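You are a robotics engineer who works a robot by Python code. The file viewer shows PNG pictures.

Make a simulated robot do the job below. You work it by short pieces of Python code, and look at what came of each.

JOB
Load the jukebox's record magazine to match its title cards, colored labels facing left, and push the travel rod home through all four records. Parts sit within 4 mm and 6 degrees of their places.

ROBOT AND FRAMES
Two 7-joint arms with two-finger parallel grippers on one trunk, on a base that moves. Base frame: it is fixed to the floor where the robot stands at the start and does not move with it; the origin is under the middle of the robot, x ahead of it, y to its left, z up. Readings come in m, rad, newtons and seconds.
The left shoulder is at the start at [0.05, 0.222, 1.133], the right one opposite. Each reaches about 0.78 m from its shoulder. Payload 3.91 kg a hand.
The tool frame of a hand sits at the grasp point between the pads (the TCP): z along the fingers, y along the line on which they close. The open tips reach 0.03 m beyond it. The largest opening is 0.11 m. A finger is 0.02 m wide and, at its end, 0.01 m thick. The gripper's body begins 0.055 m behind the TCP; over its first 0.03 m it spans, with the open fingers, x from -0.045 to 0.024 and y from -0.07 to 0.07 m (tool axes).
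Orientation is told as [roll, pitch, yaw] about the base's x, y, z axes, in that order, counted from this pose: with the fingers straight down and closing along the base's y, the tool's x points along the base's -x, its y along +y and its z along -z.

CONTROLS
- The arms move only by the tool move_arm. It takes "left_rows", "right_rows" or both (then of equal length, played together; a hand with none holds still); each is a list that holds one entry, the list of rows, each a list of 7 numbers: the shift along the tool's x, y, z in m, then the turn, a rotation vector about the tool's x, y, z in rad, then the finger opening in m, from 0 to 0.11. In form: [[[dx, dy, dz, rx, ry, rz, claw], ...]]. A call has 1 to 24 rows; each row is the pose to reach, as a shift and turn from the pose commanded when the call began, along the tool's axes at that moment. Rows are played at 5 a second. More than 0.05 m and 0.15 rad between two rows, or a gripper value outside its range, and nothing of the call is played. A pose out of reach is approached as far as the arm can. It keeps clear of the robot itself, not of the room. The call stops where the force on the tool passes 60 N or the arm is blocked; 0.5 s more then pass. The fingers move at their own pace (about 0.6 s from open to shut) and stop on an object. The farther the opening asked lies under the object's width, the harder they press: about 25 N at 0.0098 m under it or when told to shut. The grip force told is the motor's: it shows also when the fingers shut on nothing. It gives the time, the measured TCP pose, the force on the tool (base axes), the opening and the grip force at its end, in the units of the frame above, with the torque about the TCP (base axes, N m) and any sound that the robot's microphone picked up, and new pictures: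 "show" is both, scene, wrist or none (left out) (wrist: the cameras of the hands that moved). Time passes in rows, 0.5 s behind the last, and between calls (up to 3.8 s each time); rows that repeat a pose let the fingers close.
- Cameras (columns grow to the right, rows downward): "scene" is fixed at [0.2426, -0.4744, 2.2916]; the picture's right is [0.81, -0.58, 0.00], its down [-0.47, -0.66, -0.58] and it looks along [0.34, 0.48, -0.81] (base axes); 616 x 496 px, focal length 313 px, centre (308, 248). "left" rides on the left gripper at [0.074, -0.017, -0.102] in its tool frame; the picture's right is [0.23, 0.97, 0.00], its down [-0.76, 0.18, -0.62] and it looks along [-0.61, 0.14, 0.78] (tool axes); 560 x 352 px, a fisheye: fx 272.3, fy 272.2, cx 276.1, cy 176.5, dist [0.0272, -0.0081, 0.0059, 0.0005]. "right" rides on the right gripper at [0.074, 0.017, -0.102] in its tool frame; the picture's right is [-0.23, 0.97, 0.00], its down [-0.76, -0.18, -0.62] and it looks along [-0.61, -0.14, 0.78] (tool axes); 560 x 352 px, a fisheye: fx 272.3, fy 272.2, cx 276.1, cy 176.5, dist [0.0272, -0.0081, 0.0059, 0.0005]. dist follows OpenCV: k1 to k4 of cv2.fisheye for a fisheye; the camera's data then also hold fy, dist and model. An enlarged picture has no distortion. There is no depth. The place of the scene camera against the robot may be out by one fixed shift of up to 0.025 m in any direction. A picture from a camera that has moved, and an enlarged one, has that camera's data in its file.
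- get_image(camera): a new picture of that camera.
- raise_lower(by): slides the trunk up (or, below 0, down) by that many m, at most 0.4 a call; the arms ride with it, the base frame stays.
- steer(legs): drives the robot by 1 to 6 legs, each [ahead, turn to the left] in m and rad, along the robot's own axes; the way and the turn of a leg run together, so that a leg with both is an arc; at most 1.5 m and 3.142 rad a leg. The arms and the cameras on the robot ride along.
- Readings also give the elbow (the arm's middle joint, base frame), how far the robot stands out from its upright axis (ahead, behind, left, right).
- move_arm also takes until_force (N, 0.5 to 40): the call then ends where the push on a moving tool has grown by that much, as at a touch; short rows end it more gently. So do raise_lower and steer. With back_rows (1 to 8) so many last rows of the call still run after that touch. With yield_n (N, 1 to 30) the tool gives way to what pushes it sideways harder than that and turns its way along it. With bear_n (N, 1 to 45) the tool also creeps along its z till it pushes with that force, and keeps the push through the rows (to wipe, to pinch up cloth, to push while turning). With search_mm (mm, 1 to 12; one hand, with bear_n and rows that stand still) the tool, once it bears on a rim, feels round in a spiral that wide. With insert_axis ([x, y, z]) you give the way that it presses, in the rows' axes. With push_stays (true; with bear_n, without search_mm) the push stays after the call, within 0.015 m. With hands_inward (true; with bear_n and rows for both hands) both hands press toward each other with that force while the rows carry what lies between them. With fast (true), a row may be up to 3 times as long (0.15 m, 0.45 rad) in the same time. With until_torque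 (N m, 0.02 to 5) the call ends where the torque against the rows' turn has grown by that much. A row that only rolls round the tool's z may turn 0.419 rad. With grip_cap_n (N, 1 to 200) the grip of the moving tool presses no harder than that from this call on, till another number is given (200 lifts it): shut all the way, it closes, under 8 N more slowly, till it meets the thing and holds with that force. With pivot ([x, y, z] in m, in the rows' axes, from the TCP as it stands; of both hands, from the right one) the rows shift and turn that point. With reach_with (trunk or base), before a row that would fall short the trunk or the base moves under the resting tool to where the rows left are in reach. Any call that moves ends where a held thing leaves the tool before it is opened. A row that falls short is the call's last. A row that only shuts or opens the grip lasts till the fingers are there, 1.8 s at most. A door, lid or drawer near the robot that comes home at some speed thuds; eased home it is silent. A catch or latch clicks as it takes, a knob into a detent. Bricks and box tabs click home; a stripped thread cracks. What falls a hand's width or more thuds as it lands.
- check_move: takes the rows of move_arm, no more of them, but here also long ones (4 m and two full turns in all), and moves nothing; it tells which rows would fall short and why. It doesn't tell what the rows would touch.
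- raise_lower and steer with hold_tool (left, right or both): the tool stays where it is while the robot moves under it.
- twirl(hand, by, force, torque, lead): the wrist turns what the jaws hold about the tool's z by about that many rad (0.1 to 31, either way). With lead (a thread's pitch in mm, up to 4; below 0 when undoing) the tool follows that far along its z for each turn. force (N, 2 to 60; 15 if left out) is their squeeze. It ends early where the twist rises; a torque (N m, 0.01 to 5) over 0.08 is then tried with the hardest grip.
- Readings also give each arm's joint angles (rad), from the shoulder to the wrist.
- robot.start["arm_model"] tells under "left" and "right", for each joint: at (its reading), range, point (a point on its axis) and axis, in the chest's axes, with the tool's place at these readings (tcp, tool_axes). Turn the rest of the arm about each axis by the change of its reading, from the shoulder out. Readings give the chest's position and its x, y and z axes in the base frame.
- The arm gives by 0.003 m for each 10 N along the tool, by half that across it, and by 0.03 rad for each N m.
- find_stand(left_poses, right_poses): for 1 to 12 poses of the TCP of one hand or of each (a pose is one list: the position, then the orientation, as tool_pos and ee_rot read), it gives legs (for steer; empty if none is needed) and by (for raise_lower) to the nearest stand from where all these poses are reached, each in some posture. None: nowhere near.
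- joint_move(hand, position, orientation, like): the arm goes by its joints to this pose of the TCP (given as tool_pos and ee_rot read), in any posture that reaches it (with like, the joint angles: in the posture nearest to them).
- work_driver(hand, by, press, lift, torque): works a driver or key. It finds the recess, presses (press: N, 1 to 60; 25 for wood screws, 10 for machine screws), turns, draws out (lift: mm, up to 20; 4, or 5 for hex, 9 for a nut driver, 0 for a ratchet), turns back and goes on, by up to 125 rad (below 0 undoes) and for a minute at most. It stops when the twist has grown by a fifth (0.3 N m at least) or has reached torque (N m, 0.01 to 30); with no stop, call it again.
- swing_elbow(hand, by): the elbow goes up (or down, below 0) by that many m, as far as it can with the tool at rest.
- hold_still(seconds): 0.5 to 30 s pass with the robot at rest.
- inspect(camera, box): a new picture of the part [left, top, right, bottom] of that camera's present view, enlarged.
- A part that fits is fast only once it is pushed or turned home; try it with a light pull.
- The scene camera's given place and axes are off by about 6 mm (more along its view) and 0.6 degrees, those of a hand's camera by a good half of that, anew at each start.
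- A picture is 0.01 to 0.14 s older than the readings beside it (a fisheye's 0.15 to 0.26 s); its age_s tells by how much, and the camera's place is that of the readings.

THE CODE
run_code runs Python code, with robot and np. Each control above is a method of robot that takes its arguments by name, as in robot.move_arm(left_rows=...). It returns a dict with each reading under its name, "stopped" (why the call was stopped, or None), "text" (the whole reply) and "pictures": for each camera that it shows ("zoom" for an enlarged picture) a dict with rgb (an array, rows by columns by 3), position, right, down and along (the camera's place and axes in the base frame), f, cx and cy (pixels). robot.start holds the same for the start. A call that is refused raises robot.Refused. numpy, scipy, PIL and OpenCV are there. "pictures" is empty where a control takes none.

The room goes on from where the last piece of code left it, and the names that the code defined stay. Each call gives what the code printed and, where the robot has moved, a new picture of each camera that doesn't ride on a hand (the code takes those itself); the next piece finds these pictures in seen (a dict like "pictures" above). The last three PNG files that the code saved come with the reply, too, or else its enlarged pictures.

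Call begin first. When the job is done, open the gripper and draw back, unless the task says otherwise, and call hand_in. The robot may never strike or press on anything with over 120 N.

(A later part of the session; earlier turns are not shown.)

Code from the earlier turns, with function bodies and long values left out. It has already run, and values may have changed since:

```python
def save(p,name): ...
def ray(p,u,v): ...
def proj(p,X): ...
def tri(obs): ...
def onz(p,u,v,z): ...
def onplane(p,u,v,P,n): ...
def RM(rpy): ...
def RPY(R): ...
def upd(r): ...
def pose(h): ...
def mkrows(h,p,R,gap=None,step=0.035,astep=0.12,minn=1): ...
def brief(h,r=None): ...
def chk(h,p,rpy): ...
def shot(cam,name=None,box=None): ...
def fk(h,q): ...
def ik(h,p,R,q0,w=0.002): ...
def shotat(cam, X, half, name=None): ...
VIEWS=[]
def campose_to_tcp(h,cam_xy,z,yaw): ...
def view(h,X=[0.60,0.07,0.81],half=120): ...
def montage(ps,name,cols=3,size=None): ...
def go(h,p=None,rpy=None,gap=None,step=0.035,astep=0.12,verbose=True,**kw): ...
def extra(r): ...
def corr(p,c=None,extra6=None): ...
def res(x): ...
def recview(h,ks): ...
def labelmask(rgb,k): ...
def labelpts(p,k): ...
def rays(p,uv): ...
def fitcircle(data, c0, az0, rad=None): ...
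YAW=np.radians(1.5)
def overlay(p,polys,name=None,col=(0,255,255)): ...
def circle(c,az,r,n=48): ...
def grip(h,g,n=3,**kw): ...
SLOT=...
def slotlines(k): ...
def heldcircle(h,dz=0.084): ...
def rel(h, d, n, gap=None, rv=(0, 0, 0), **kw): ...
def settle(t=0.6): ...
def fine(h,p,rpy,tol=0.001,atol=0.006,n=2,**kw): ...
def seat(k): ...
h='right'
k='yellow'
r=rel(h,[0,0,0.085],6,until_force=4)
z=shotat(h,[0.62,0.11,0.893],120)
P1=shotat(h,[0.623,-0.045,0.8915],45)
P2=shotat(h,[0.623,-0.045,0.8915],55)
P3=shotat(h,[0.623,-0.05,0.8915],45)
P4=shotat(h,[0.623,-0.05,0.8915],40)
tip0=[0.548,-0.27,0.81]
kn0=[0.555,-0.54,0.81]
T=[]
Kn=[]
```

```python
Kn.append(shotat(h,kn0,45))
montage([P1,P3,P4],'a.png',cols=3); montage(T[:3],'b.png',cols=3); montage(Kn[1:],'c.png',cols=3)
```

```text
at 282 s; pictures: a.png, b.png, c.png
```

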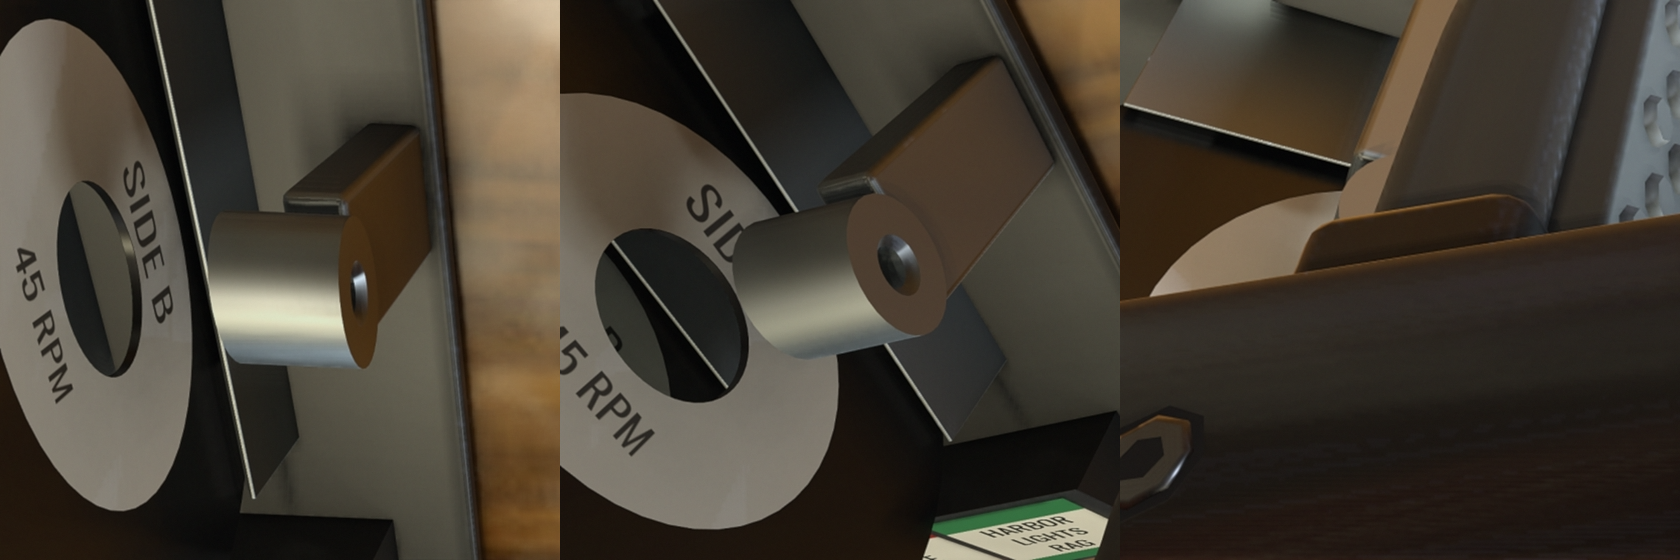

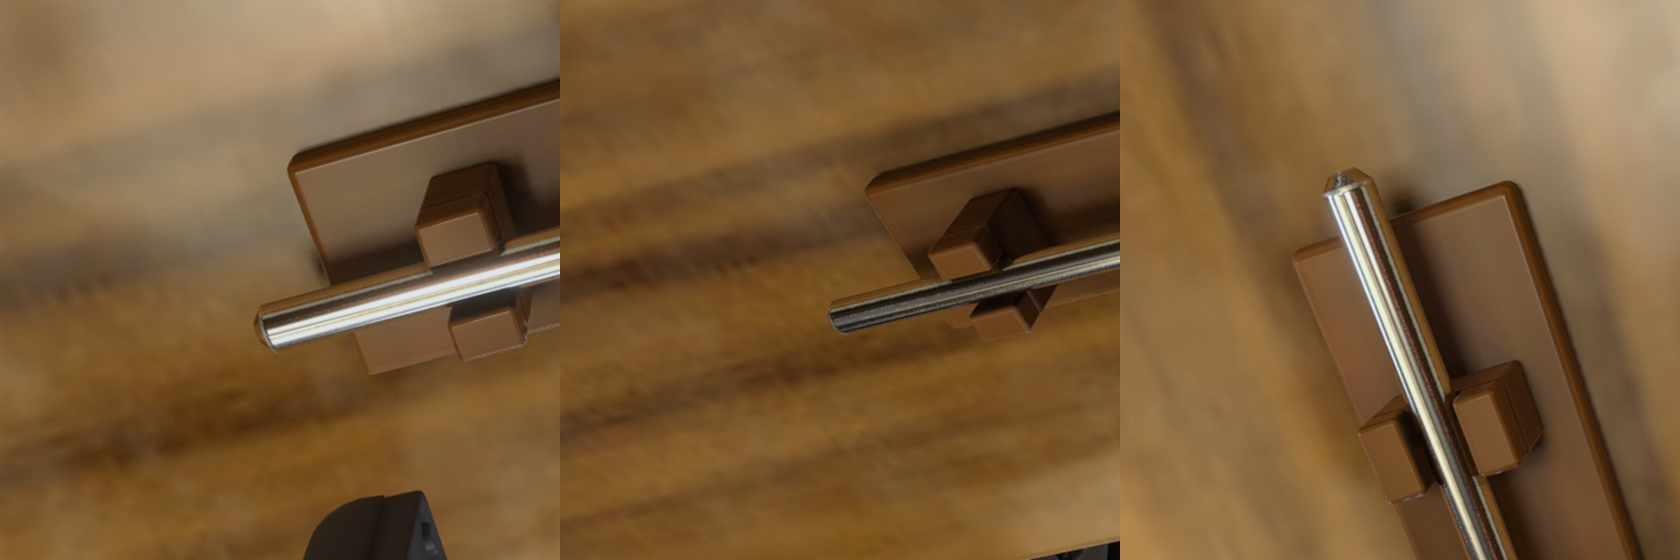

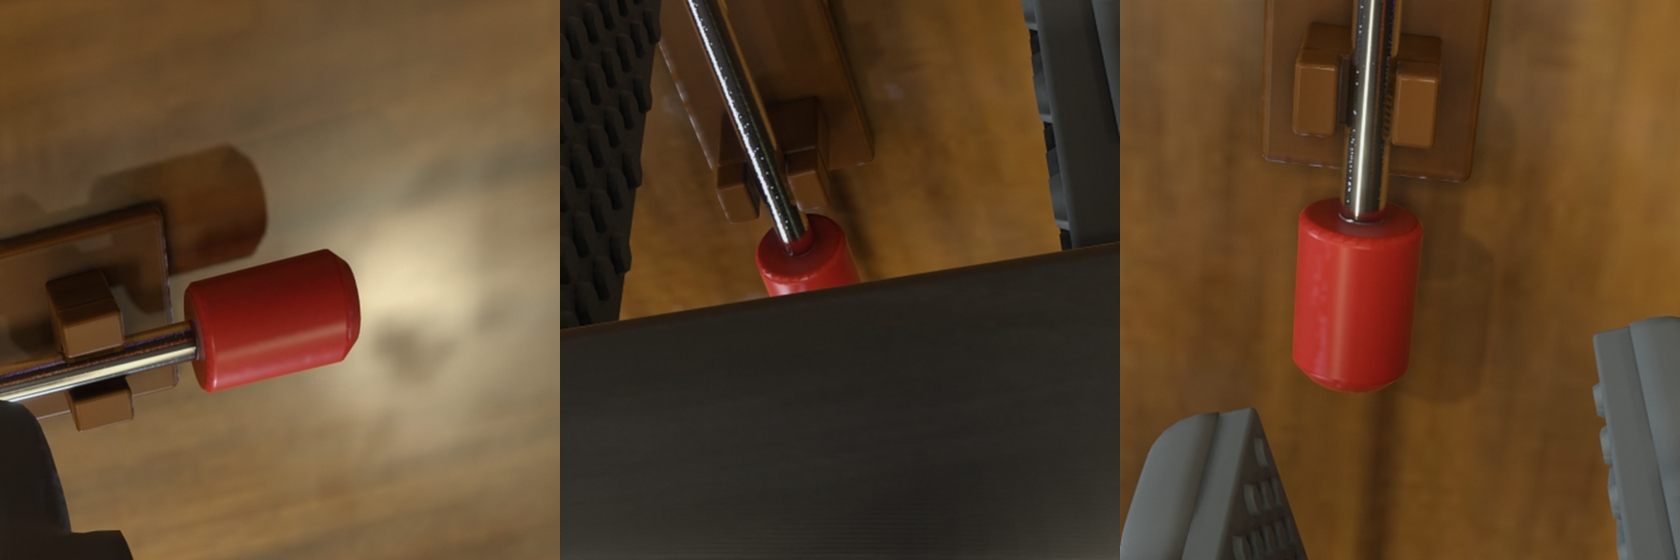

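```python
C=corr
hole,e=tri([(C(P1),359,289),(C(P3),898-560,264)]); print('mouth',hole,e)
tip,e=tri([(C(T[0]),257,331),(C(T[1]),831-560,319),(C(T[2]),1342-1120,175)]); print('tip',tip,e)
neck,e=tri([(C(Kn[1]),194,341),(C(Kn[2]),797-560,241),(C(Kn[3]),1362-1120,211)]); print('neck',neck,e)
kend,e=tri([(C(Kn[1]),350,304),(C(Kn[3]),1351-1120,372)]); print('knob end',kend,e)
def size(p,X,px): q=C(p); return px*((X-q['position'])@q['along'])/q['f']
print('rod dia',size(T[0],tip,48),size(Kn[3],neck,43),'knob dia',size(Kn[3],neck,121),'mouth',size(P3,hole,64),'sleeve',size(P3,hole,152))
d=tip-neck; print(np.linalg.norm(d),np.degrees(np.arctan2(d[1],d[0])),np.degrees(np.arcsin(d[2]/np.linalg.norm(d))))
print('tray top corner',tri([(C(T[0]),292,170),(C(T[2]),1505-1120,190),(C(T[1]),868-560,190)]))
print('left funnel mouth',tri([(C(VIEWS[2]),1465-1120,499),(C(VIEWS[3]),214,1061-560),(C(VIEWS[6]),478,320),(C(VIEWS[4]),668-560,985-560)]))
print('left post back',onz(C(VIEWS[7]),1071-560,96,0.8915),onz(C(VIEWS[8]),1329-1120,10,0.8915), onz(C(VIEWS[6]),531,314,0.8915))
```

```text
mouth [ 0.6231 -0.0561  0.8899] [0.0001, 0.0001]
tip [ 0.5422 -0.2627  0.8186] [0.0009, 0.0006, 0.0003]
neck [ 0.5481 -0.5277  0.8177] [0.0003, 0.0003, 0.0005]
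knob end [ 0.5488 -0.5579  0.8181] [0.0003, 0.0003]
rod dia 0.00799105618658683 0.007497955986861545 knob dia 0.021098899404889467 mouth 0.013565801790116717 sleeve 0.032218779251527205
0.2651274182779278 91.27303537558406 0.20066242304646528
tray top corner (array([ 0.5597, -0.271 ,  0.7939]), [0.0011, 0.0004, 0.0007])
left funnel mouth (array([0.6169, 0.1825, 0.8908]), [0.0022, 0.0038, 0.0006, 0.0019])
left post back [0.6229 0.2046 0.8915] [0.6028 0.2019 0.8915] [0.6198 0.2097 0.8915]
at 282 s; pictures: none, as the robot has not moved
```

```python
du=d/np.linalg.norm(d); du[2]=0
Gp=neck+0.065*du; Gp[2]=0.818
TILT=np.radians(30)
rr=[0,TILT,-np.pi/2+np.radians(1.27)]; Rr=RM(rr); print(Rr)
tgt=Gp-0.015*Rr[:,2]; print(tgt)
go(h,tgt+[0,0,0.07],rr,gap=0.03); fine(h,tgt+[0,0,0.07],rr)
go(h,tgt+[0,0,0.02],rr,step=0.015,until_force=4); fine(h,tgt+[0,0,0.02],rr)
go(h,tgt,rr,step=0.005,until_force=3); settle(); brief(h)
z=shotat(h,Gp,90); overlay(z,[np.array([neck+t*du for t in np.linspace(0,0.265,54)])],'a.png'); shot(h,'b.png');
```

```text
[[-0.0192  0.9998 -0.0111]
 [ 0.8658  0.0222  0.4999]
 [ 0.5     0.     -0.866 ]]
[ 0.5468 -0.4703  0.831 ]
right pos [ 0.5455 -0.4714  0.9042] rpy [ 0.003  0.521 -1.543] F [0.7, -0.1, 0.7] T [-0.03, 0.02, 0.0] gap 0.03 grip 0.1 q [1.637, 1.854, -2.005, 1.714, -1.114, 1.325, -1.883] elb [0.2861, -0.5134, 1.1725] stop None
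right pos [ 0.5468 -0.4687  0.9002] rpy [-0.006  0.526 -1.558] F [-0.2, -0.1, 0.1] T [0.01, 0.0, 0.01] gap 0.03 grip 0.2 q [1.63, 1.843, -2.014, 1.709, -1.107, 1.312, -1.876] elb [0.2868, -0.516, 1.1717] stop None
right pos [ 0.5481 -0.4701  0.8499] rpy [ 0.004  0.521 -1.543] F [-0.2, 0.0, 0.9] T [0.0, -0.02, 0.01] gap 0.03 grip 0.0 q [1.576, 1.747, -2.157, 1.625, -1.033, 1.136, -1.995] elb [0.311, -0.5203, 1.1744] stop None
right pos [ 0.5473 -0.4693  0.8514] rpy [-0.006  0.525 -1.547] F [-0.4, 0.4, 0.1] T [0.0, -0.02, 0.04] gap 0.03 grip 0.0 q [1.574, 1.747, -2.152, 1.625, -1.031, 1.145, -1.988] elb [0.3144, -0.5176, 1.1731] stop None
right pos [ 0.5483 -0.4701  0.8307] rpy [-0.005  0.526 -1.557] F [-0.7, 0.4, 0.3] T [-0.03, 0.0, 0.0] gap 0.03 grip 0.1 q [1.546, 1.696, -2.211, 1.578, -0.972, 1.073, -2.042] elb [0.3241, -0.518, 1.1712] stop None
right pos [ 0.5484 -0.4698  0.8307] rpy [-0.005  0.526 -1.557] F [0.5, -0.4, -0.2] T [-0.02, -0.01, 0.03] gap 0.03 grip 0.0 q [1.546, 1.696, -2.211, 1.578, -0.974, 1.073, -2.042] elb [0.3241, -0.518, 1.1712] stop None
at 294 s; pictures: scene, a.png, b.png
```

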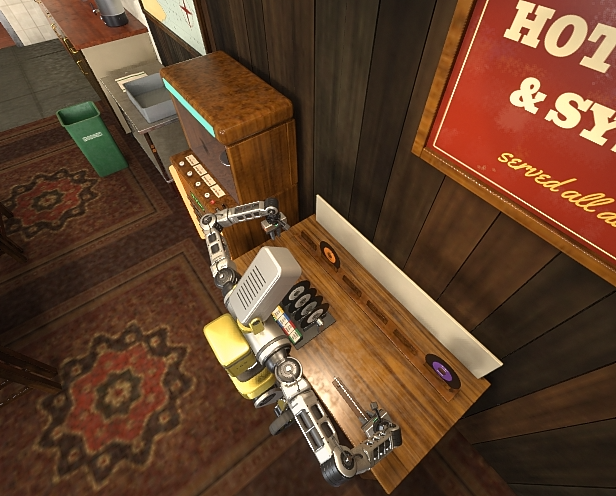

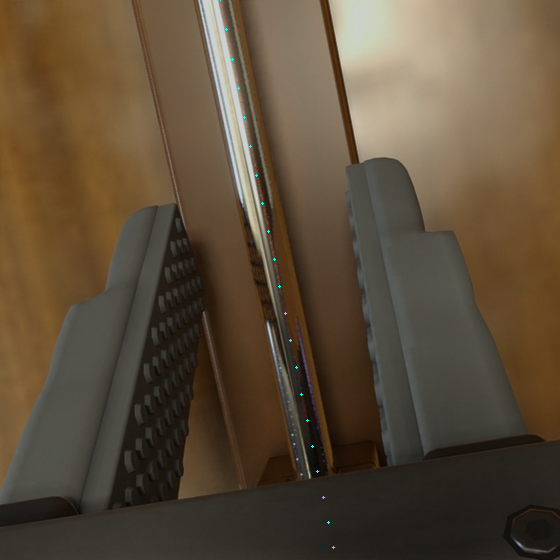

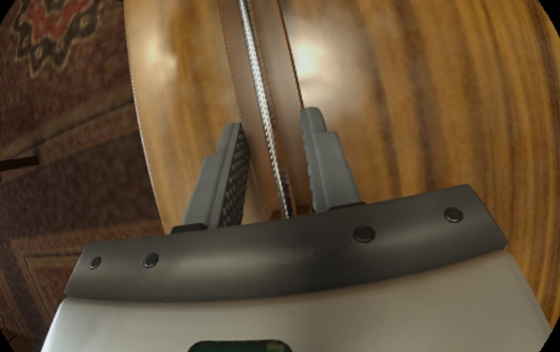

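```python
rel(h,[-0.0016,0,0],1,rv=(0,0,0.005))
grip(h,0.014,n=2); grip(h,0.0,n=5,grip_cap_n=200); settle(); brief(h)
pG,RG=pose(h)
tipT=RG.T@(tip-pG); axT=RG.T@(d/np.linalg.norm(d)); print(tipT,axT)
Z0=shot(h,None,[180,0,330,150])
rel(h,[0,0,0.02],5,until_force=6)
rel(h,[0,0,0.045],4,until_force=6); settle(1.0); brief(h)
Z1=shot(h,None,[180,0,330,150]); montage([Z0,Z1],'a.png',cols=2)
shot('scene','b.png',[310,350,410,450]);
```

```text
right pos [ 0.5455 -0.4693  0.8316] rpy [-0.005  0.526 -1.557] F [-0.1, 0.3, -0.7] T [0.01, 0.01, 0.0] gap 0.03 grip 0.0 q [1.545, 1.703, -2.21, 1.585, -0.977, 1.073, -2.042] elb [0.3277, -0.5211, 1.1732] stop None
right pos [ 0.5455 -0.4691  0.8316] rpy [-0.004  0.526 -1.556] F [0.0, -1.1, 0.1] T [0.02, 0.01, -0.01] gap 0.0138 grip 0.1 q [1.545, 1.703, -2.21, 1.585, -0.977, 1.072, -2.042] elb [0.3277, -0.5211, 1.1732] stop None
[]
right pos [ 0.5454 -0.4706  0.8315] rpy [ 0.     0.522 -1.551] F [-0.4, 0.2, 0.7] T [0.02, 0.06, 0.14] gap 0.0073 grip 24.3 q [1.545, 1.705, -2.208, 1.59, -0.981, 1.07, -2.044] elb [0.3218, -0.5173, 1.1738] stop None
[]
right pos [ 0.5455 -0.4706  0.8315] rpy [ 0.     0.522 -1.549] F [-0.4, 0.0, -0.9] T [0.03, 0.05, 0.15] gap 0.0073 grip 25.6 q [1.545, 1.705, -2.208, 1.588, -0.981, 1.07, -2.044] elb [0.3218, -0.5173, 1.1738] stop None
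[0.1738 0.0013 0.1148] [ 0.8686 -0.0004  0.4956]
right pos [ 0.5452 -0.4704  0.8506] rpy [ 0.002  0.524 -1.552] F [-0.5, 0.5, -0.8] T [-0.01, 0.02, -0.01] gap 0.0073 grip 25.0 q [1.552, 1.754, -2.136, 1.63, -1.03, 1.131, -1.991] elb [0.3089, -0.5176, 1.1749] stop None
right pos [ 0.5461 -0.4709  0.8972] rpy [ 0.002  0.524 -1.552] F [-0.7, -0.6, -1.3] T [0.01, -0.01, 0.02] gap 0.0073 grip 25.1 q [1.56, 1.836, -1.977, 1.705, -1.086, 1.279, -1.901] elb [0.2873, -0.5117, 1.1805] stop None
right pos [ 0.5459 -0.4709  0.897 ] rpy [ 0.002  0.524 -1.552] F [0.2, -0.3, -1.2] T [-0.03, -0.01, 0.01] gap 0.0073 grip 24.4 q [1.56, 1.836, -1.979, 1.703, -1.086, 1.279, -1.902] elb [0.2873, -0.5117, 1.1805] stop None
at 302 s; pictures: scene, a.png, b.png
```

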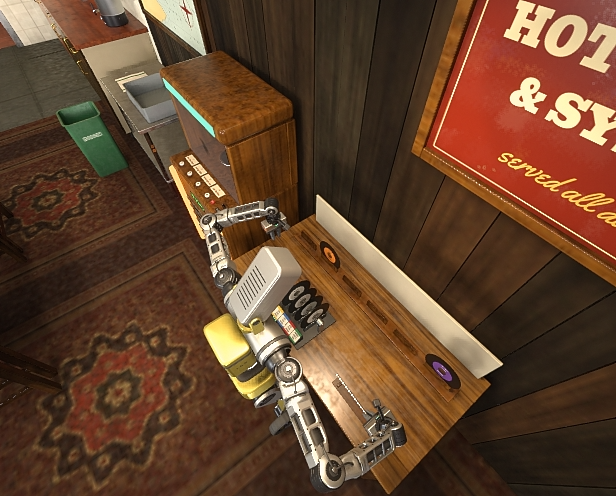

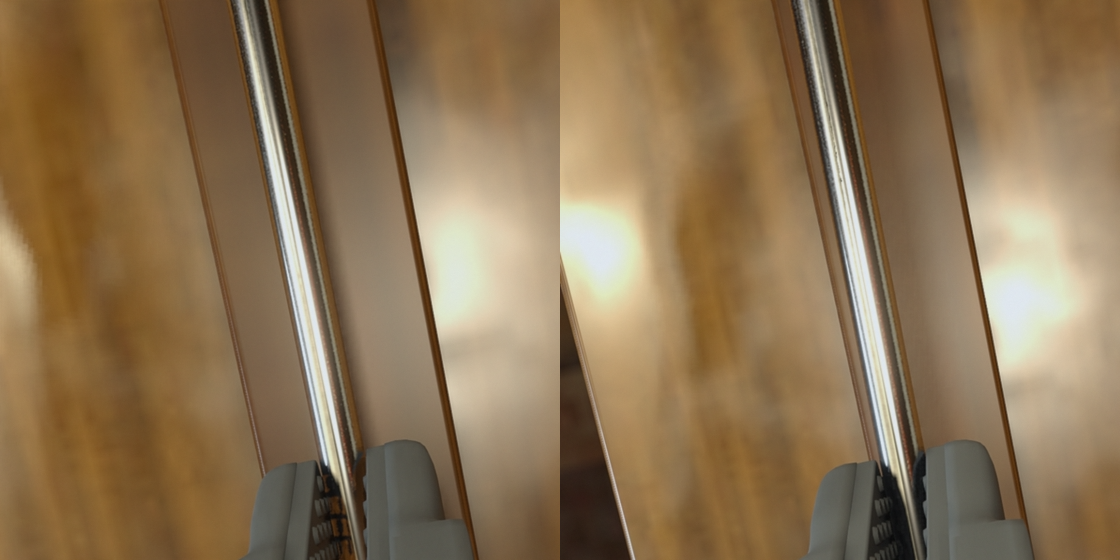

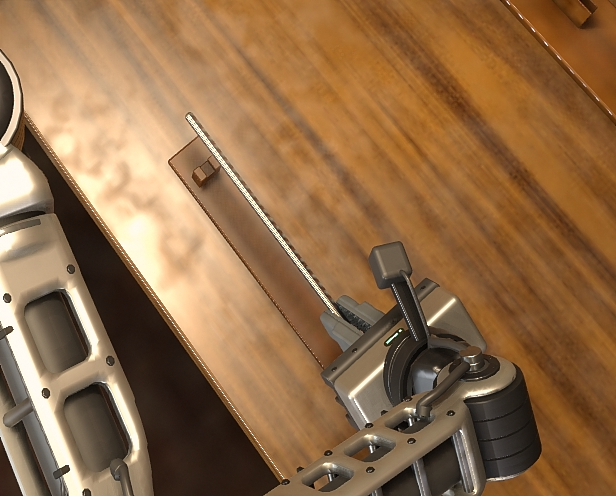

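```python
AX=np.array([-np.sin(YAW),np.cos(YAW),0]); HOLE=np.array([0.6231,-0.0561,0.8903])
tipT[1]=0.0; axT[1]=0; axT/=np.linalg.norm(axT)
ri=[0,np.arctan2(axT[0],axT[2])*-1+np.pi/2,-np.pi/2+YAW]; Ri=RM(ri); print(ri,Ri@axT)
def tcp_for(s): return HOLE+s*AX-Ri@tipT
go(h,tcp_for(-0.06)+[0,0,0.01],ri,step=0.025)
go(h,tcp_for(-0.015),ri,step=0.015,until_force=3); fine(h,tcp_for(-0.015),ri)
go('left',[0.68,0.12,1.08],[0,0,0.6],gap=0.11)
go('left',[0.57,-0.06,1.04],[0,0,0.0]); settle()
V1=shotat('left',HOLE-0.01*AX,35); V1w=shotat('left',HOLE-0.06*AX,100)
go('left',[0.67,-0.08,1.05],[0,0,np.pi-0.02]); settle()
V2=shotat('left',HOLE-0.01*AX,35); V2w=shotat('left',HOLE-0.06*AX,100)
montage([V1,V2,V1w,V2w],'a.png',cols=2); brief(h)
```

```text
[0, np.float64(0.5184977797204764), np.float64(-1.5446163880149817)] [-0.0262  0.9997  0.    ]
right pos [ 0.6303 -0.3219  0.9107] rpy [ 0.001  0.522 -1.545] F [0.4, 0.4, -0.5] T [0.01, 0.0, 0.0] gap 0.0073 grip 25.4 q [1.513, 1.525, -1.888, 1.955, -1.173, 1.058, -1.374] elb [0.3813, -0.518, 1.1777] stop None
right pos [ 0.629  -0.2807  0.9053] rpy [-0.007  0.514 -1.539] F [-0.3, 0.6, -0.7] T [0.0, -0.02, -0.01] gap 0.0073 grip 24.7 q [1.484, 1.45, -1.887, 2.039, -1.253, 0.983, -1.218] elb [0.4034, -0.5162, 1.1727] stop None
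right pos [ 0.6285 -0.2804  0.9037] rpy [ 0.     0.519 -1.542] F [-1.0, 0.0, -0.9] T [-0.04, 0.02, 0.01] gap 0.0073 grip 25.0 q [1.478, 1.449, -1.885, 2.039, -1.253, 0.97, -1.216] elb [0.4044, -0.5156, 1.172] stop None
left pos [0.6811 0.1183 1.0807] rpy [0.003 0.    0.596] F [1.1, 0.8, -0.6] T [0.02, -0.01, -0.01] gap 0.11 grip 0.0 q [1.812, 0.668, -1.566, 1.967, -1.337, 1.641, -1.237] elb [0.5875, 0.3904, 1.2478] stop None
left pos [ 0.5694 -0.0593  1.0375] rpy [-0.002  0.002  0.008] F [-0.1, -0.8, 0.0] T [0.01, -0.02, 0.03] gap 0.11 grip 0.0 q [1.745, 0.059, -1.557, 1.958, -1.401, 1.525, -1.237] elb [0.6422, 0.2212, 1.2401] stop None
left pos [ 0.6686 -0.0809  1.0503] rpy [-0.001  0.     3.125] F [-0.2, -0.4, 0.1] T [0.03, 0.01, 0.01] gap 0.11 grip 0.1 q [1.951, -0.012, -1.787, 1.552, -1.18, 1.375, 1.468] elb [0.6258, 0.2016, 1.2862] stop None
right pos [ 0.6283 -0.2795  0.9057] rpy [-0.001  0.519 -1.542] F [-0.1, 0.2, -0.7] T [-0.01, 0.0, -0.02] gap 0.0073 grip 25.0 q [1.482, 1.45, -1.883, 2.042, -1.253, 0.974, -1.213] elb [0.402, -0.5163, 1.1739] stop None
at 320 s; pictures: scene, a.png
```

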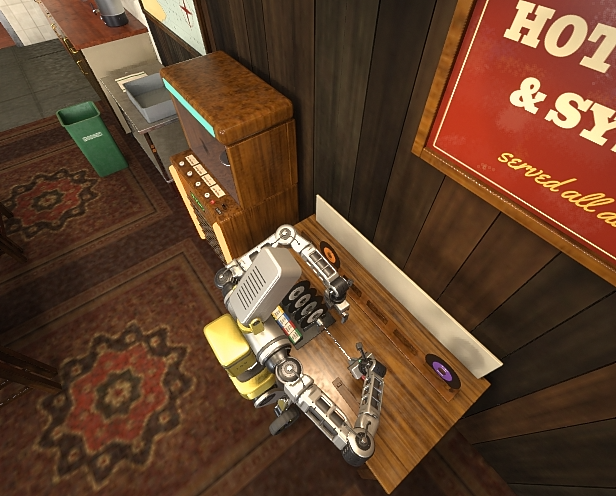

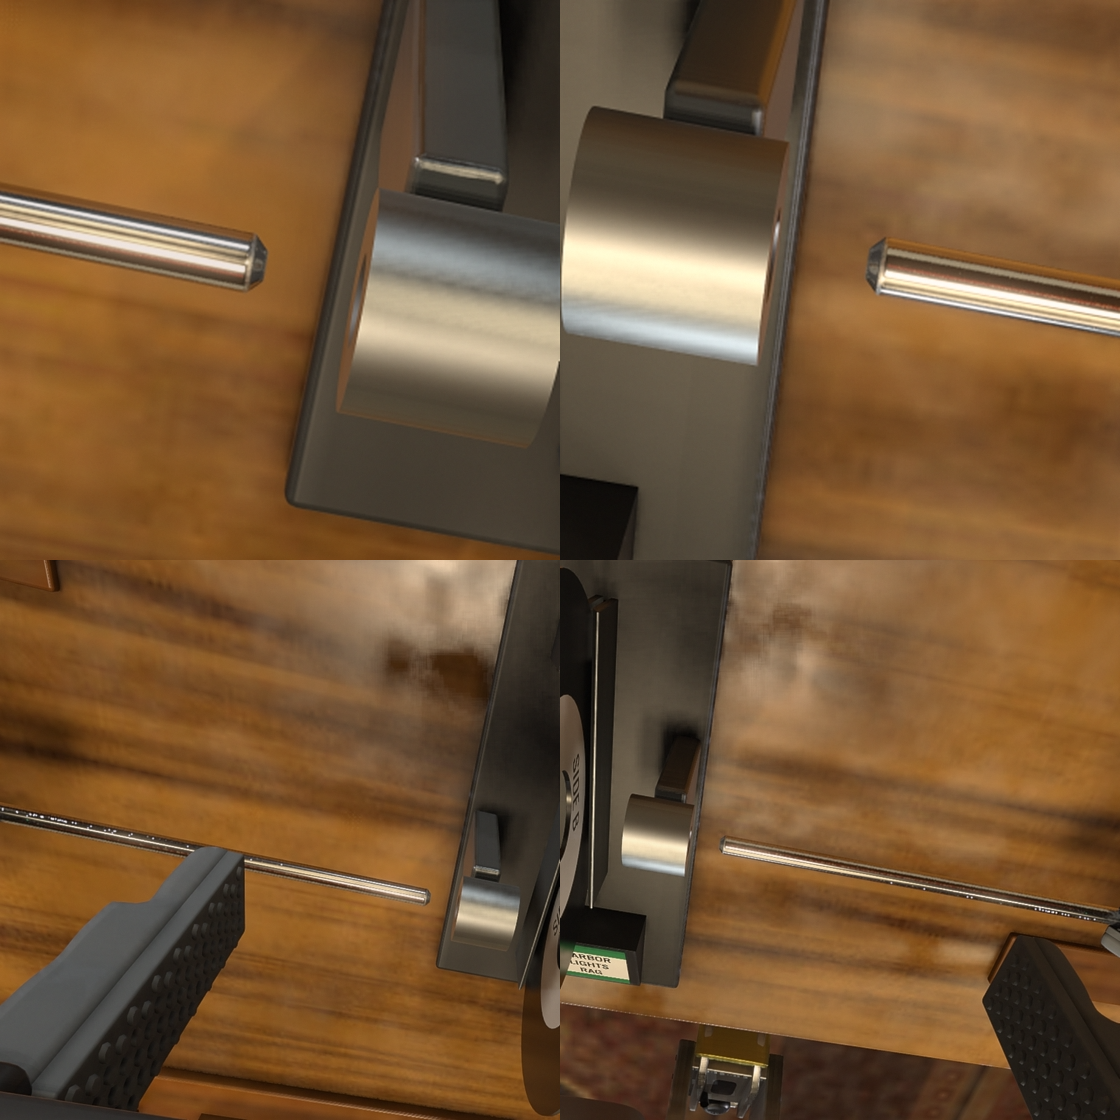

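```python
tp,e1=tri([(C(V1),265,266),(C(V2),868-560,263)])
hm,e2=tri([(C(V1),358,302),(C(V2),773-560,253)])
print(tp,e1,hm,e2); off=tp-hm; print('along',off@AX,'lateral',off-(off@AX)*AX)
def planeof(p,a,b):
    o,d1=ray(p,*a);_,d2=ray(p,*b); n=np.cross(d1,d2); return n/np.linalg.norm(n)
n1=planeof(C(V1w),(428,897-560),(0,812-560)); n2=planeof(C(V2w),(722-560,845-560),(1105-560,916-560))
dr=np.cross(n1,n2); dr*=np.sign(dr[1])/np.linalg.norm(dr); print(dr,AX)
p,R=pose(h); print('pred tip',p+R@tipT,R@axT)
```

```text
[ 0.6243 -0.0688  0.8902] [0.0001, 0.0001] [ 0.6246 -0.056   0.8939] [0.0, 0.0]
along -0.012799731426720246 lateral [-0.0007 -0.     -0.0037]
[-0.0197  0.9998 -0.0061] [-0.0262  0.9997  0.    ]
pred tip [ 0.6222 -0.0717  0.8922] [-0.0293  0.9996  0.0005]
at 320 s; pictures: none, as the robot has not moved
```

```python
rel(h,np.array([0.0013,0,0.0024])+0.009*AX,4,rv=(0.006,0,0.003),until_force=3); settle()
V2=shotat('left',HOLE-0.01*AX,35)
go('left',[0.57,-0.06,1.04],[0,0,0.0]); settle()
V1=shotat('left',HOLE-0.01*AX,35)
montage([V1,V2],'a.png',cols=2); brief(h)
```

```text
right pos [ 0.6319 -0.2701  0.9058] rpy [ 0.005  0.528 -1.538] F [-0.1, 0.7, -1.0] T [-0.01, -0.01, 0.0] gap 0.0073 grip 24.7 q [1.475, 1.429, -1.888, 2.049, -1.262, 0.949, -1.192] elb [0.4117, -0.5167, 1.1769] stop None
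left pos [ 0.5699 -0.0599  1.0406] rpy [0.    0.001 0.006] F [0.0, 0.0, -0.8] T [0.02, 0.03, 0.0] gap 0.11 grip 0.1 q [1.737, 0.056, -1.553, 1.953, -1.405, 1.532, -1.239] elb [0.6432, 0.2182, 1.2356] stop None
right pos [ 0.6319 -0.2701  0.9062] rpy [ 0.005  0.526 -1.538] F [0.2, 0.1, -1.3] T [0.01, 0.0, -0.01] gap 0.0073 grip 25.0 q [1.477, 1.429, -1.888, 2.049, -1.262, 0.949, -1.192] elb [0.4117, -0.5167, 1.1769] stop None
at 329 s; pictures: scene, a.png
```

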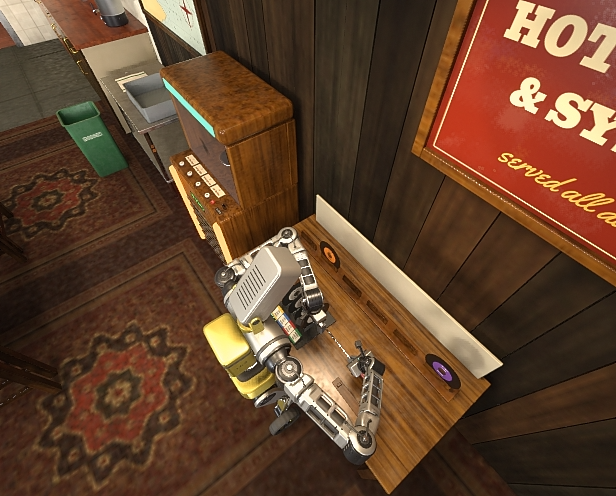

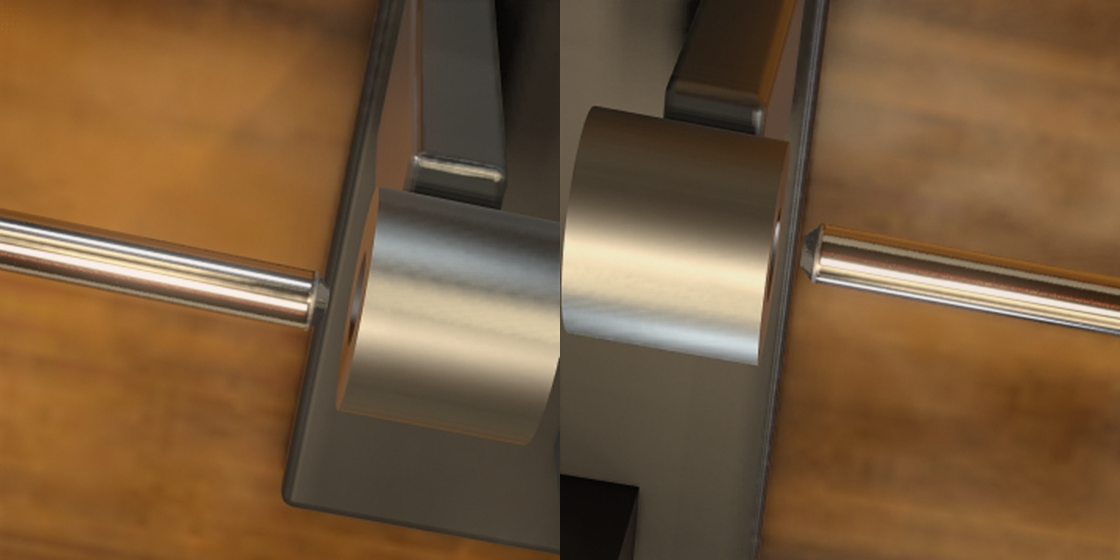

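```python
rel(h,[-0.001,0,0],1)
r=rel(h,0.02*AX,10,until_force=4)
if not r['stopped']: r=rel(h,0.025*AX,8,until_force=4)
settle(); brief(h)
V1=shotat('left',HOLE+0.0*AX,70,'a.png')
```

```text
right pos [ 0.6288 -0.2708  0.9057] rpy [ 0.008  0.527 -1.538] F [-0.3, -0.1, -1.2] T [0.0, 0.01, -0.01] gap 0.0073 grip 25.2 q [1.475, 1.435, -1.888, 2.054, -1.265, 0.948, -1.192] elb [0.4077, -0.5151, 1.1754] stop None
right pos [ 0.6276 -0.2496  0.9064] rpy [ 0.008  0.527 -1.538] F [-0.3, 0.5, -1.4] T [0.02, -0.01, -0.01] gap 0.0073 grip 25.3 q [1.466, 1.396, -1.885, 2.091, -1.309, 0.916, -1.108] elb [0.4186, -0.512, 1.1721] stop None
right pos [ 0.6278 -0.2248  0.9062] rpy [ 0.006  0.527 -1.539] F [-0.1, 0.4, -1.2] T [-0.01, -0.03, 0.05] gap 0.0073 grip 24.9 q [1.456, 1.337, -1.881, 2.124, -1.365, 0.885, -1.0] elb [0.4362, -0.5036, 1.1697] stop None
right pos [ 0.628  -0.225   0.9062] rpy [ 0.006  0.525 -1.539] F [0.4, -0.3, -1.0] T [-0.05, 0.0, 0.01] gap 0.0073 grip 24.9 q [1.456, 1.337, -1.881, 2.124, -1.365, 0.885, -1.0] elb [0.4362, -0.5036, 1.1697] stop None
at 334 s; pictures: scene, a.png
```

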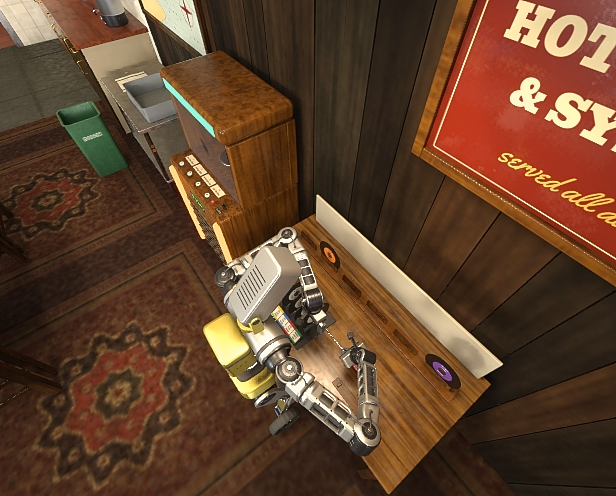

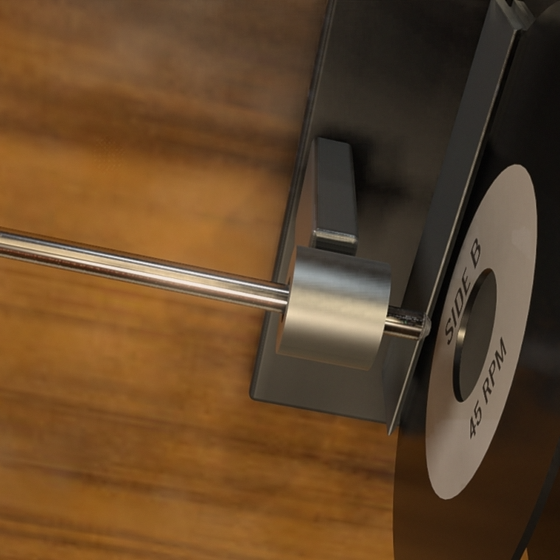

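```python
go('left',[0.58,0.12,1.07],[0,0,0.0])
go('left',[0.60,0.27,1.03],[0,0,0.0],gap=0.11); settle(); brief(h)
for i in range(4):
    r=rel(h,0.0322*AX,8,until_force=4)
    if r['stopped']: break
settle(); brief(h)
V1=shotat('left',HOLE+0.2*AX,90,'a.png'); shot('right','b.png'); shot('scene','c.png',[270,270,370,370]);
```

```text
left pos [0.5772 0.1202 1.0692] rpy [ 0.    -0.004 -0.003] F [-0.5, 0.6, 0.8] T [0.03, -0.02, 0.0] gap 0.11 grip 0.1 q [1.773, 0.738, -1.461, 2.356, -1.297, 1.635, -1.51] elb [0.5755, 0.4084, 1.2364] stop None
left pos [0.5997 0.2696 1.0319] rpy [ 0.001  0.003 -0.004] F [0.2, 0.1, 0.8] T [0.0, 0.01, -0.02] gap 0.11 grip 0.0 q [1.621, 1.326, -1.477, 2.361, -1.459, 1.665, -2.103] elb [0.4399, 0.5059, 1.1946] stop None
right pos [ 0.628  -0.225   0.9062] rpy [ 0.004  0.527 -1.539] F [-0.1, 0.2, -0.7] T [-0.03, 0.01, -0.03] gap 0.0073 grip 24.9 q [1.492, 1.335, -1.922, 2.124, -1.358, 0.876, -1.002] elb [0.4345, -0.5074, 1.1736] stop None
right pos [ 0.627  -0.1917  0.9057] rpy [ 0.007  0.53  -1.535] F [-0.1, 0.7, -1.1] T [0.08, 0.01, 0.05] gap 0.0073 grip 25.3 q [1.48, 1.248, -1.915, 2.157, -1.431, 0.838, -0.859] elb [0.4574, -0.4993, 1.171] stop None
right pos [ 0.626  -0.1616  0.9061] rpy [ 0.006  0.525 -1.537] F [0.3, -0.5, -0.3] T [0.01, 0.02, 0.0] gap 0.0073 grip 24.3 q [1.522, 1.15, -1.962, 2.189, -1.504, 0.792, -0.702] elb [0.489, -0.4871, 1.171] stop None
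right pos [ 0.6255 -0.1299  0.9059] rpy [ 0.005  0.529 -1.54 ] F [1.7, 0.2, -0.3] T [0.06, -0.02, -0.13] gap 0.0073 grip 25.2 q [1.506, 1.051, -1.948, 2.203, -1.592, 0.768, -0.543] elb [0.5107, -0.473, 1.1686] stop None
right pos [ 0.6256 -0.0988  0.9063] rpy [ 0.005  0.529 -1.539] F [0.4, -0.3, 0.9] T [0.08, -0.04, -0.09] gap 0.0073 grip 24.7 q [1.492, 0.948, -1.929, 2.199, -1.662, 0.761, -0.407] elb [0.537, -0.451, 1.1648] stop stopped in row 8 (right hand): the force on the tool changed by as much as was asked; the commanded pose now lies on the row's line, as far along as the tool got
["stopped in row 8 (right hand): the force on the tool changed by as much as was asked; the commanded pose now lies on the row's line, as far along as the tool got"]
right pos [ 0.6256 -0.0989  0.9063] rpy [ 0.005  0.529 -1.539] F [1.1, 1.5, -0.1] T [0.1, -0.06, -0.03] gap 0.0073 grip 25.1 q [1.492, 0.948, -1.929, 2.199, -1.662, 0.761, -0.407] elb [0.537, -0.451, 1.1648] stop None
at 347 s; pictures: scene, a.png, b.png, c.png
```

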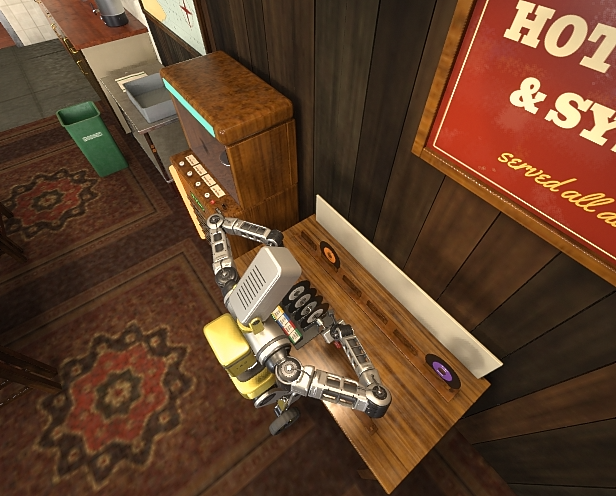

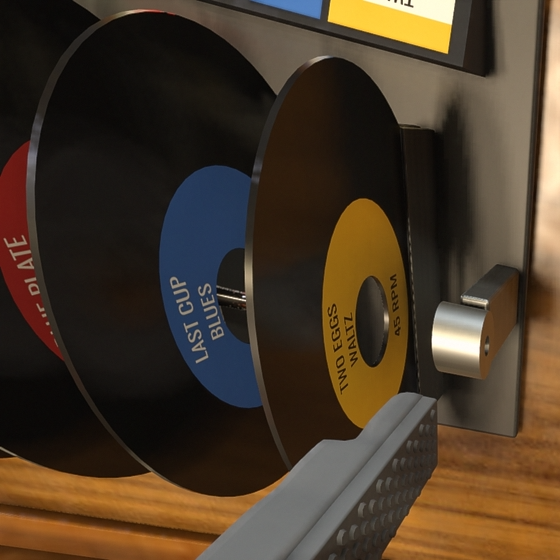

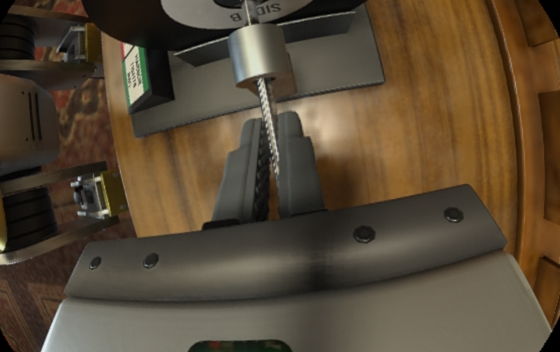

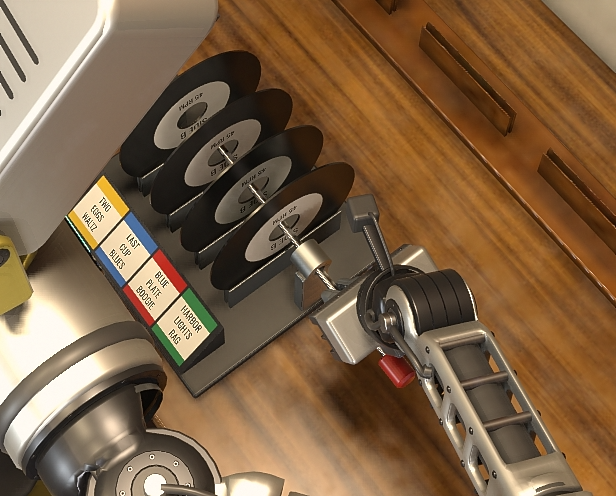

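```python
pA,RA=pose(h); tipA=pA+RA@tipT; print('tip est',tipA)
grip(h,0.016,n=2); grip(h,0.044,n=3)
r=rel(h,-0.03*AX+[0,0,0.005],4,until_force=3)
r=rel(h,-0.045*AX,5,until_force=3); settle()
neckA=tipA-0.265*(RA@axT); print('neck est',neckA)
K1=shotat(h,neckA,100); overlay(K1,[np.array([HOLE-t*AX for t in np.linspace(0,0.13,14)])],'a.png')
V1=shotat('left',HOLE+0.2*AX,70,'b.png'); shot('scene','c.png',[290,290,370,370]);
```

```text
tip est [0.6196 0.109  0.8949]
right pos [ 0.6243 -0.0993  0.9047] rpy [ 0.002  0.521 -1.544] F [-0.6, 0.3, 0.0] T [0.0, -0.01, -0.02] gap 0.0161 grip 0.1 q [1.492, 0.941, -1.929, 2.194, -1.658, 0.768, -0.403] elb [0.5379, -0.4533, 1.1648] stop None
[]
right pos [ 0.6243 -0.0992  0.9047] rpy [ 0.002  0.521 -1.544] F [0.3, 0.1, -0.1] T [0.01, 0.02, 0.02] gap 0.0442 grip 0.0 q [1.492, 0.941, -1.929, 2.194, -1.658, 0.768, -0.403] elb [0.5379, -0.4533, 1.1648] stop None
[]
right pos [ 0.6261 -0.1292  0.9123] rpy [ 0.002  0.521 -1.54 ] F [0.6, -0.4, -0.1] T [0.0, 0.01, -0.01] gap 0.0442 grip 0.1 q [1.504, 1.051, -1.922, 2.206, -1.578, 0.798, -0.541] elb [0.513, -0.4722, 1.1678] stop None
right pos [ 0.626  -0.1751  0.9118] rpy [ 0.     0.522 -1.541] F [-0.9, -0.7, 0.0] T [-0.02, -0.01, 0.03] gap 0.0442 grip 0.0 q [1.496, 1.203, -1.911, 2.189, -1.473, 0.84, -0.754] elb [0.4709, -0.4909, 1.171] stop None
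neck est [ 0.6273 -0.1558  0.8921]
at 353 s; pictures: scene, a.png, b.png, c.png
```

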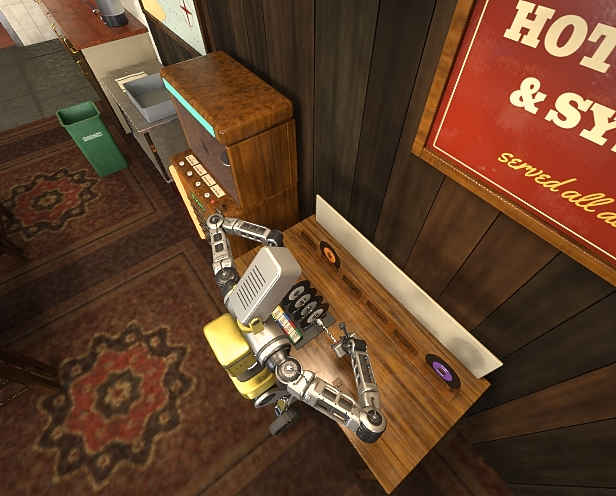

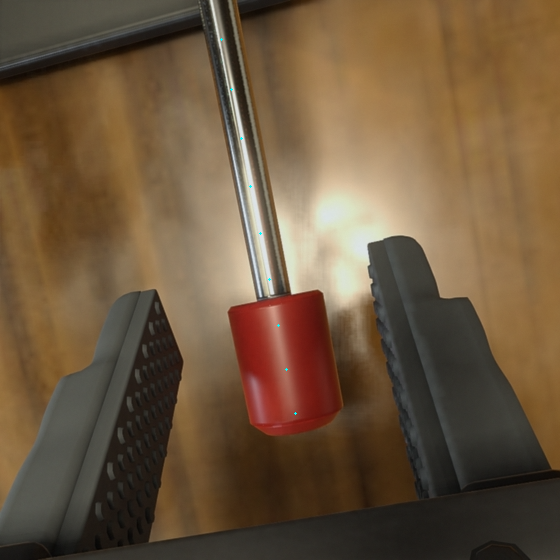

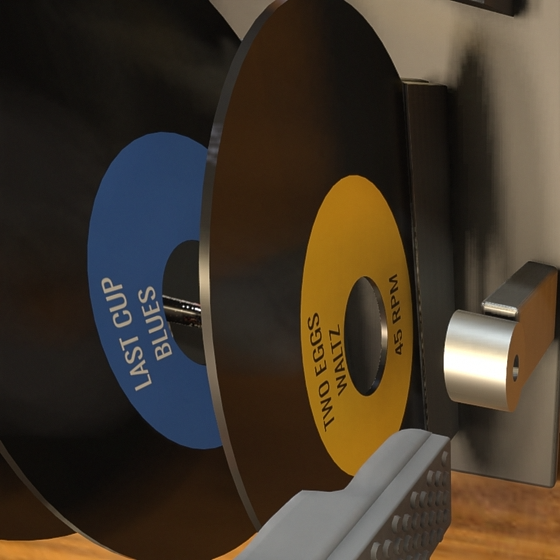

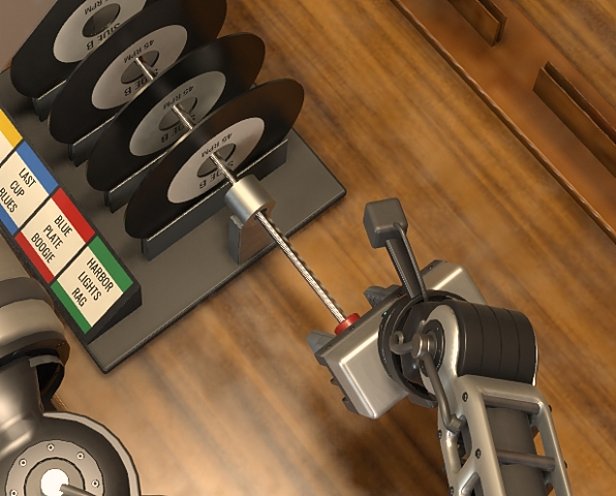

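```python
rel(h,[0.0004,-0.0155,-0.004],3); settle(); brief(h)
grip(h,0.028,n=2); grip(h,0.0,n=6,grip_cap_n=15); settle(); brief(h)
yk0=pose(h)[0].copy()
for dd in (0.03,0.03):
    r=rel(h,dd*AX,8,until_force=5)
    if r['stopped']: break
settle(); brief(h); print('advanced',(pose(h)[0]-yk0)@AX)
V1=shotat('left',HOLE+0.22*AX,50,'a.png'); shot(h,'b.png');
```

```text
right pos [ 0.6264 -0.1885  0.9066] rpy [ 0.002  0.52  -1.541] F [-0.4, 0.2, -0.7] T [0.02, -0.03, 0.0] gap 0.0442 grip 0.0 q [1.485, 1.239, -1.909, 2.168, -1.443, 0.846, -0.827] elb [0.4597, -0.4946, 1.1678] stop None
right pos [ 0.6263 -0.1883  0.9065] rpy [ 0.     0.521 -1.542] F [-0.2, 0.4, 0.2] T [0.0, 0.0, -0.03] gap 0.0442 grip 0.0 q [1.485, 1.239, -1.909, 2.168, -1.443, 0.846, -0.826] elb [0.4597, -0.4946, 1.1678] stop None
right pos [ 0.6263 -0.1883  0.9065] rpy [ 0.     0.521 -1.542] F [0.3, -0.6, -0.1] T [-0.01, 0.04, 0.0] gap 0.0284 grip 0.0 q [1.485, 1.239, -1.909, 2.168, -1.443, 0.846, -0.826] elb [0.4597, -0.4946, 1.1678] stop None
[]
right pos [ 0.6263 -0.1883  0.9065] rpy [ 0.     0.521 -1.542] F [0.8, 0.2, 0.0] T [-0.01, -0.01, 0.03] gap 0.0211 grip 14.1 q [1.485, 1.239, -1.909, 2.168, -1.443, 0.846, -0.826] elb [0.4597, -0.4946, 1.1678] stop None
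[]
right pos [ 0.6263 -0.1883  0.9065] rpy [ 0.     0.521 -1.542] F [-0.4, 0.2, -1.4] T [0.01, 0.01, 0.0] gap 0.0211 grip 14.2 q [1.485, 1.239, -1.909, 2.168, -1.443, 0.846, -0.826] elb [0.4597, -0.4946, 1.1678] stop None
right pos [ 0.6268 -0.1719  0.9077] rpy [ 0.002  0.518 -1.545] F [0.9, -0.6, 0.3] T [-0.04, -0.04, -0.04] gap 0.0211 grip 14.2 q [1.478, 1.189, -1.902, 2.185, -1.496, 0.833, -0.733] elb [0.4763, -0.4913, 1.1691] stop stopped in row 7 (right hand): the force on the tool changed by as much as was asked; the commanded pose now lies on the row's line, as far along as the tool got
["stopped in row 7 (right hand): the force on the tool changed by as much as was asked; the commanded pose now lies on the row's line, as far along as the tool got"]
right pos [ 0.6265 -0.1719  0.9075] rpy [ 0.006  0.517 -1.545] F [1.5, -1.8, 0.4] T [-0.02, -0.03, -0.21] gap 0.0211 grip 14.2 q [1.477, 1.19, -1.902, 2.189, -1.501, 0.829, -0.731] elb [0.4741, -0.492, 1.168] stop None
advanced 0.016389144739937564
at 360 s; pictures: scene, a.png, b.png
```

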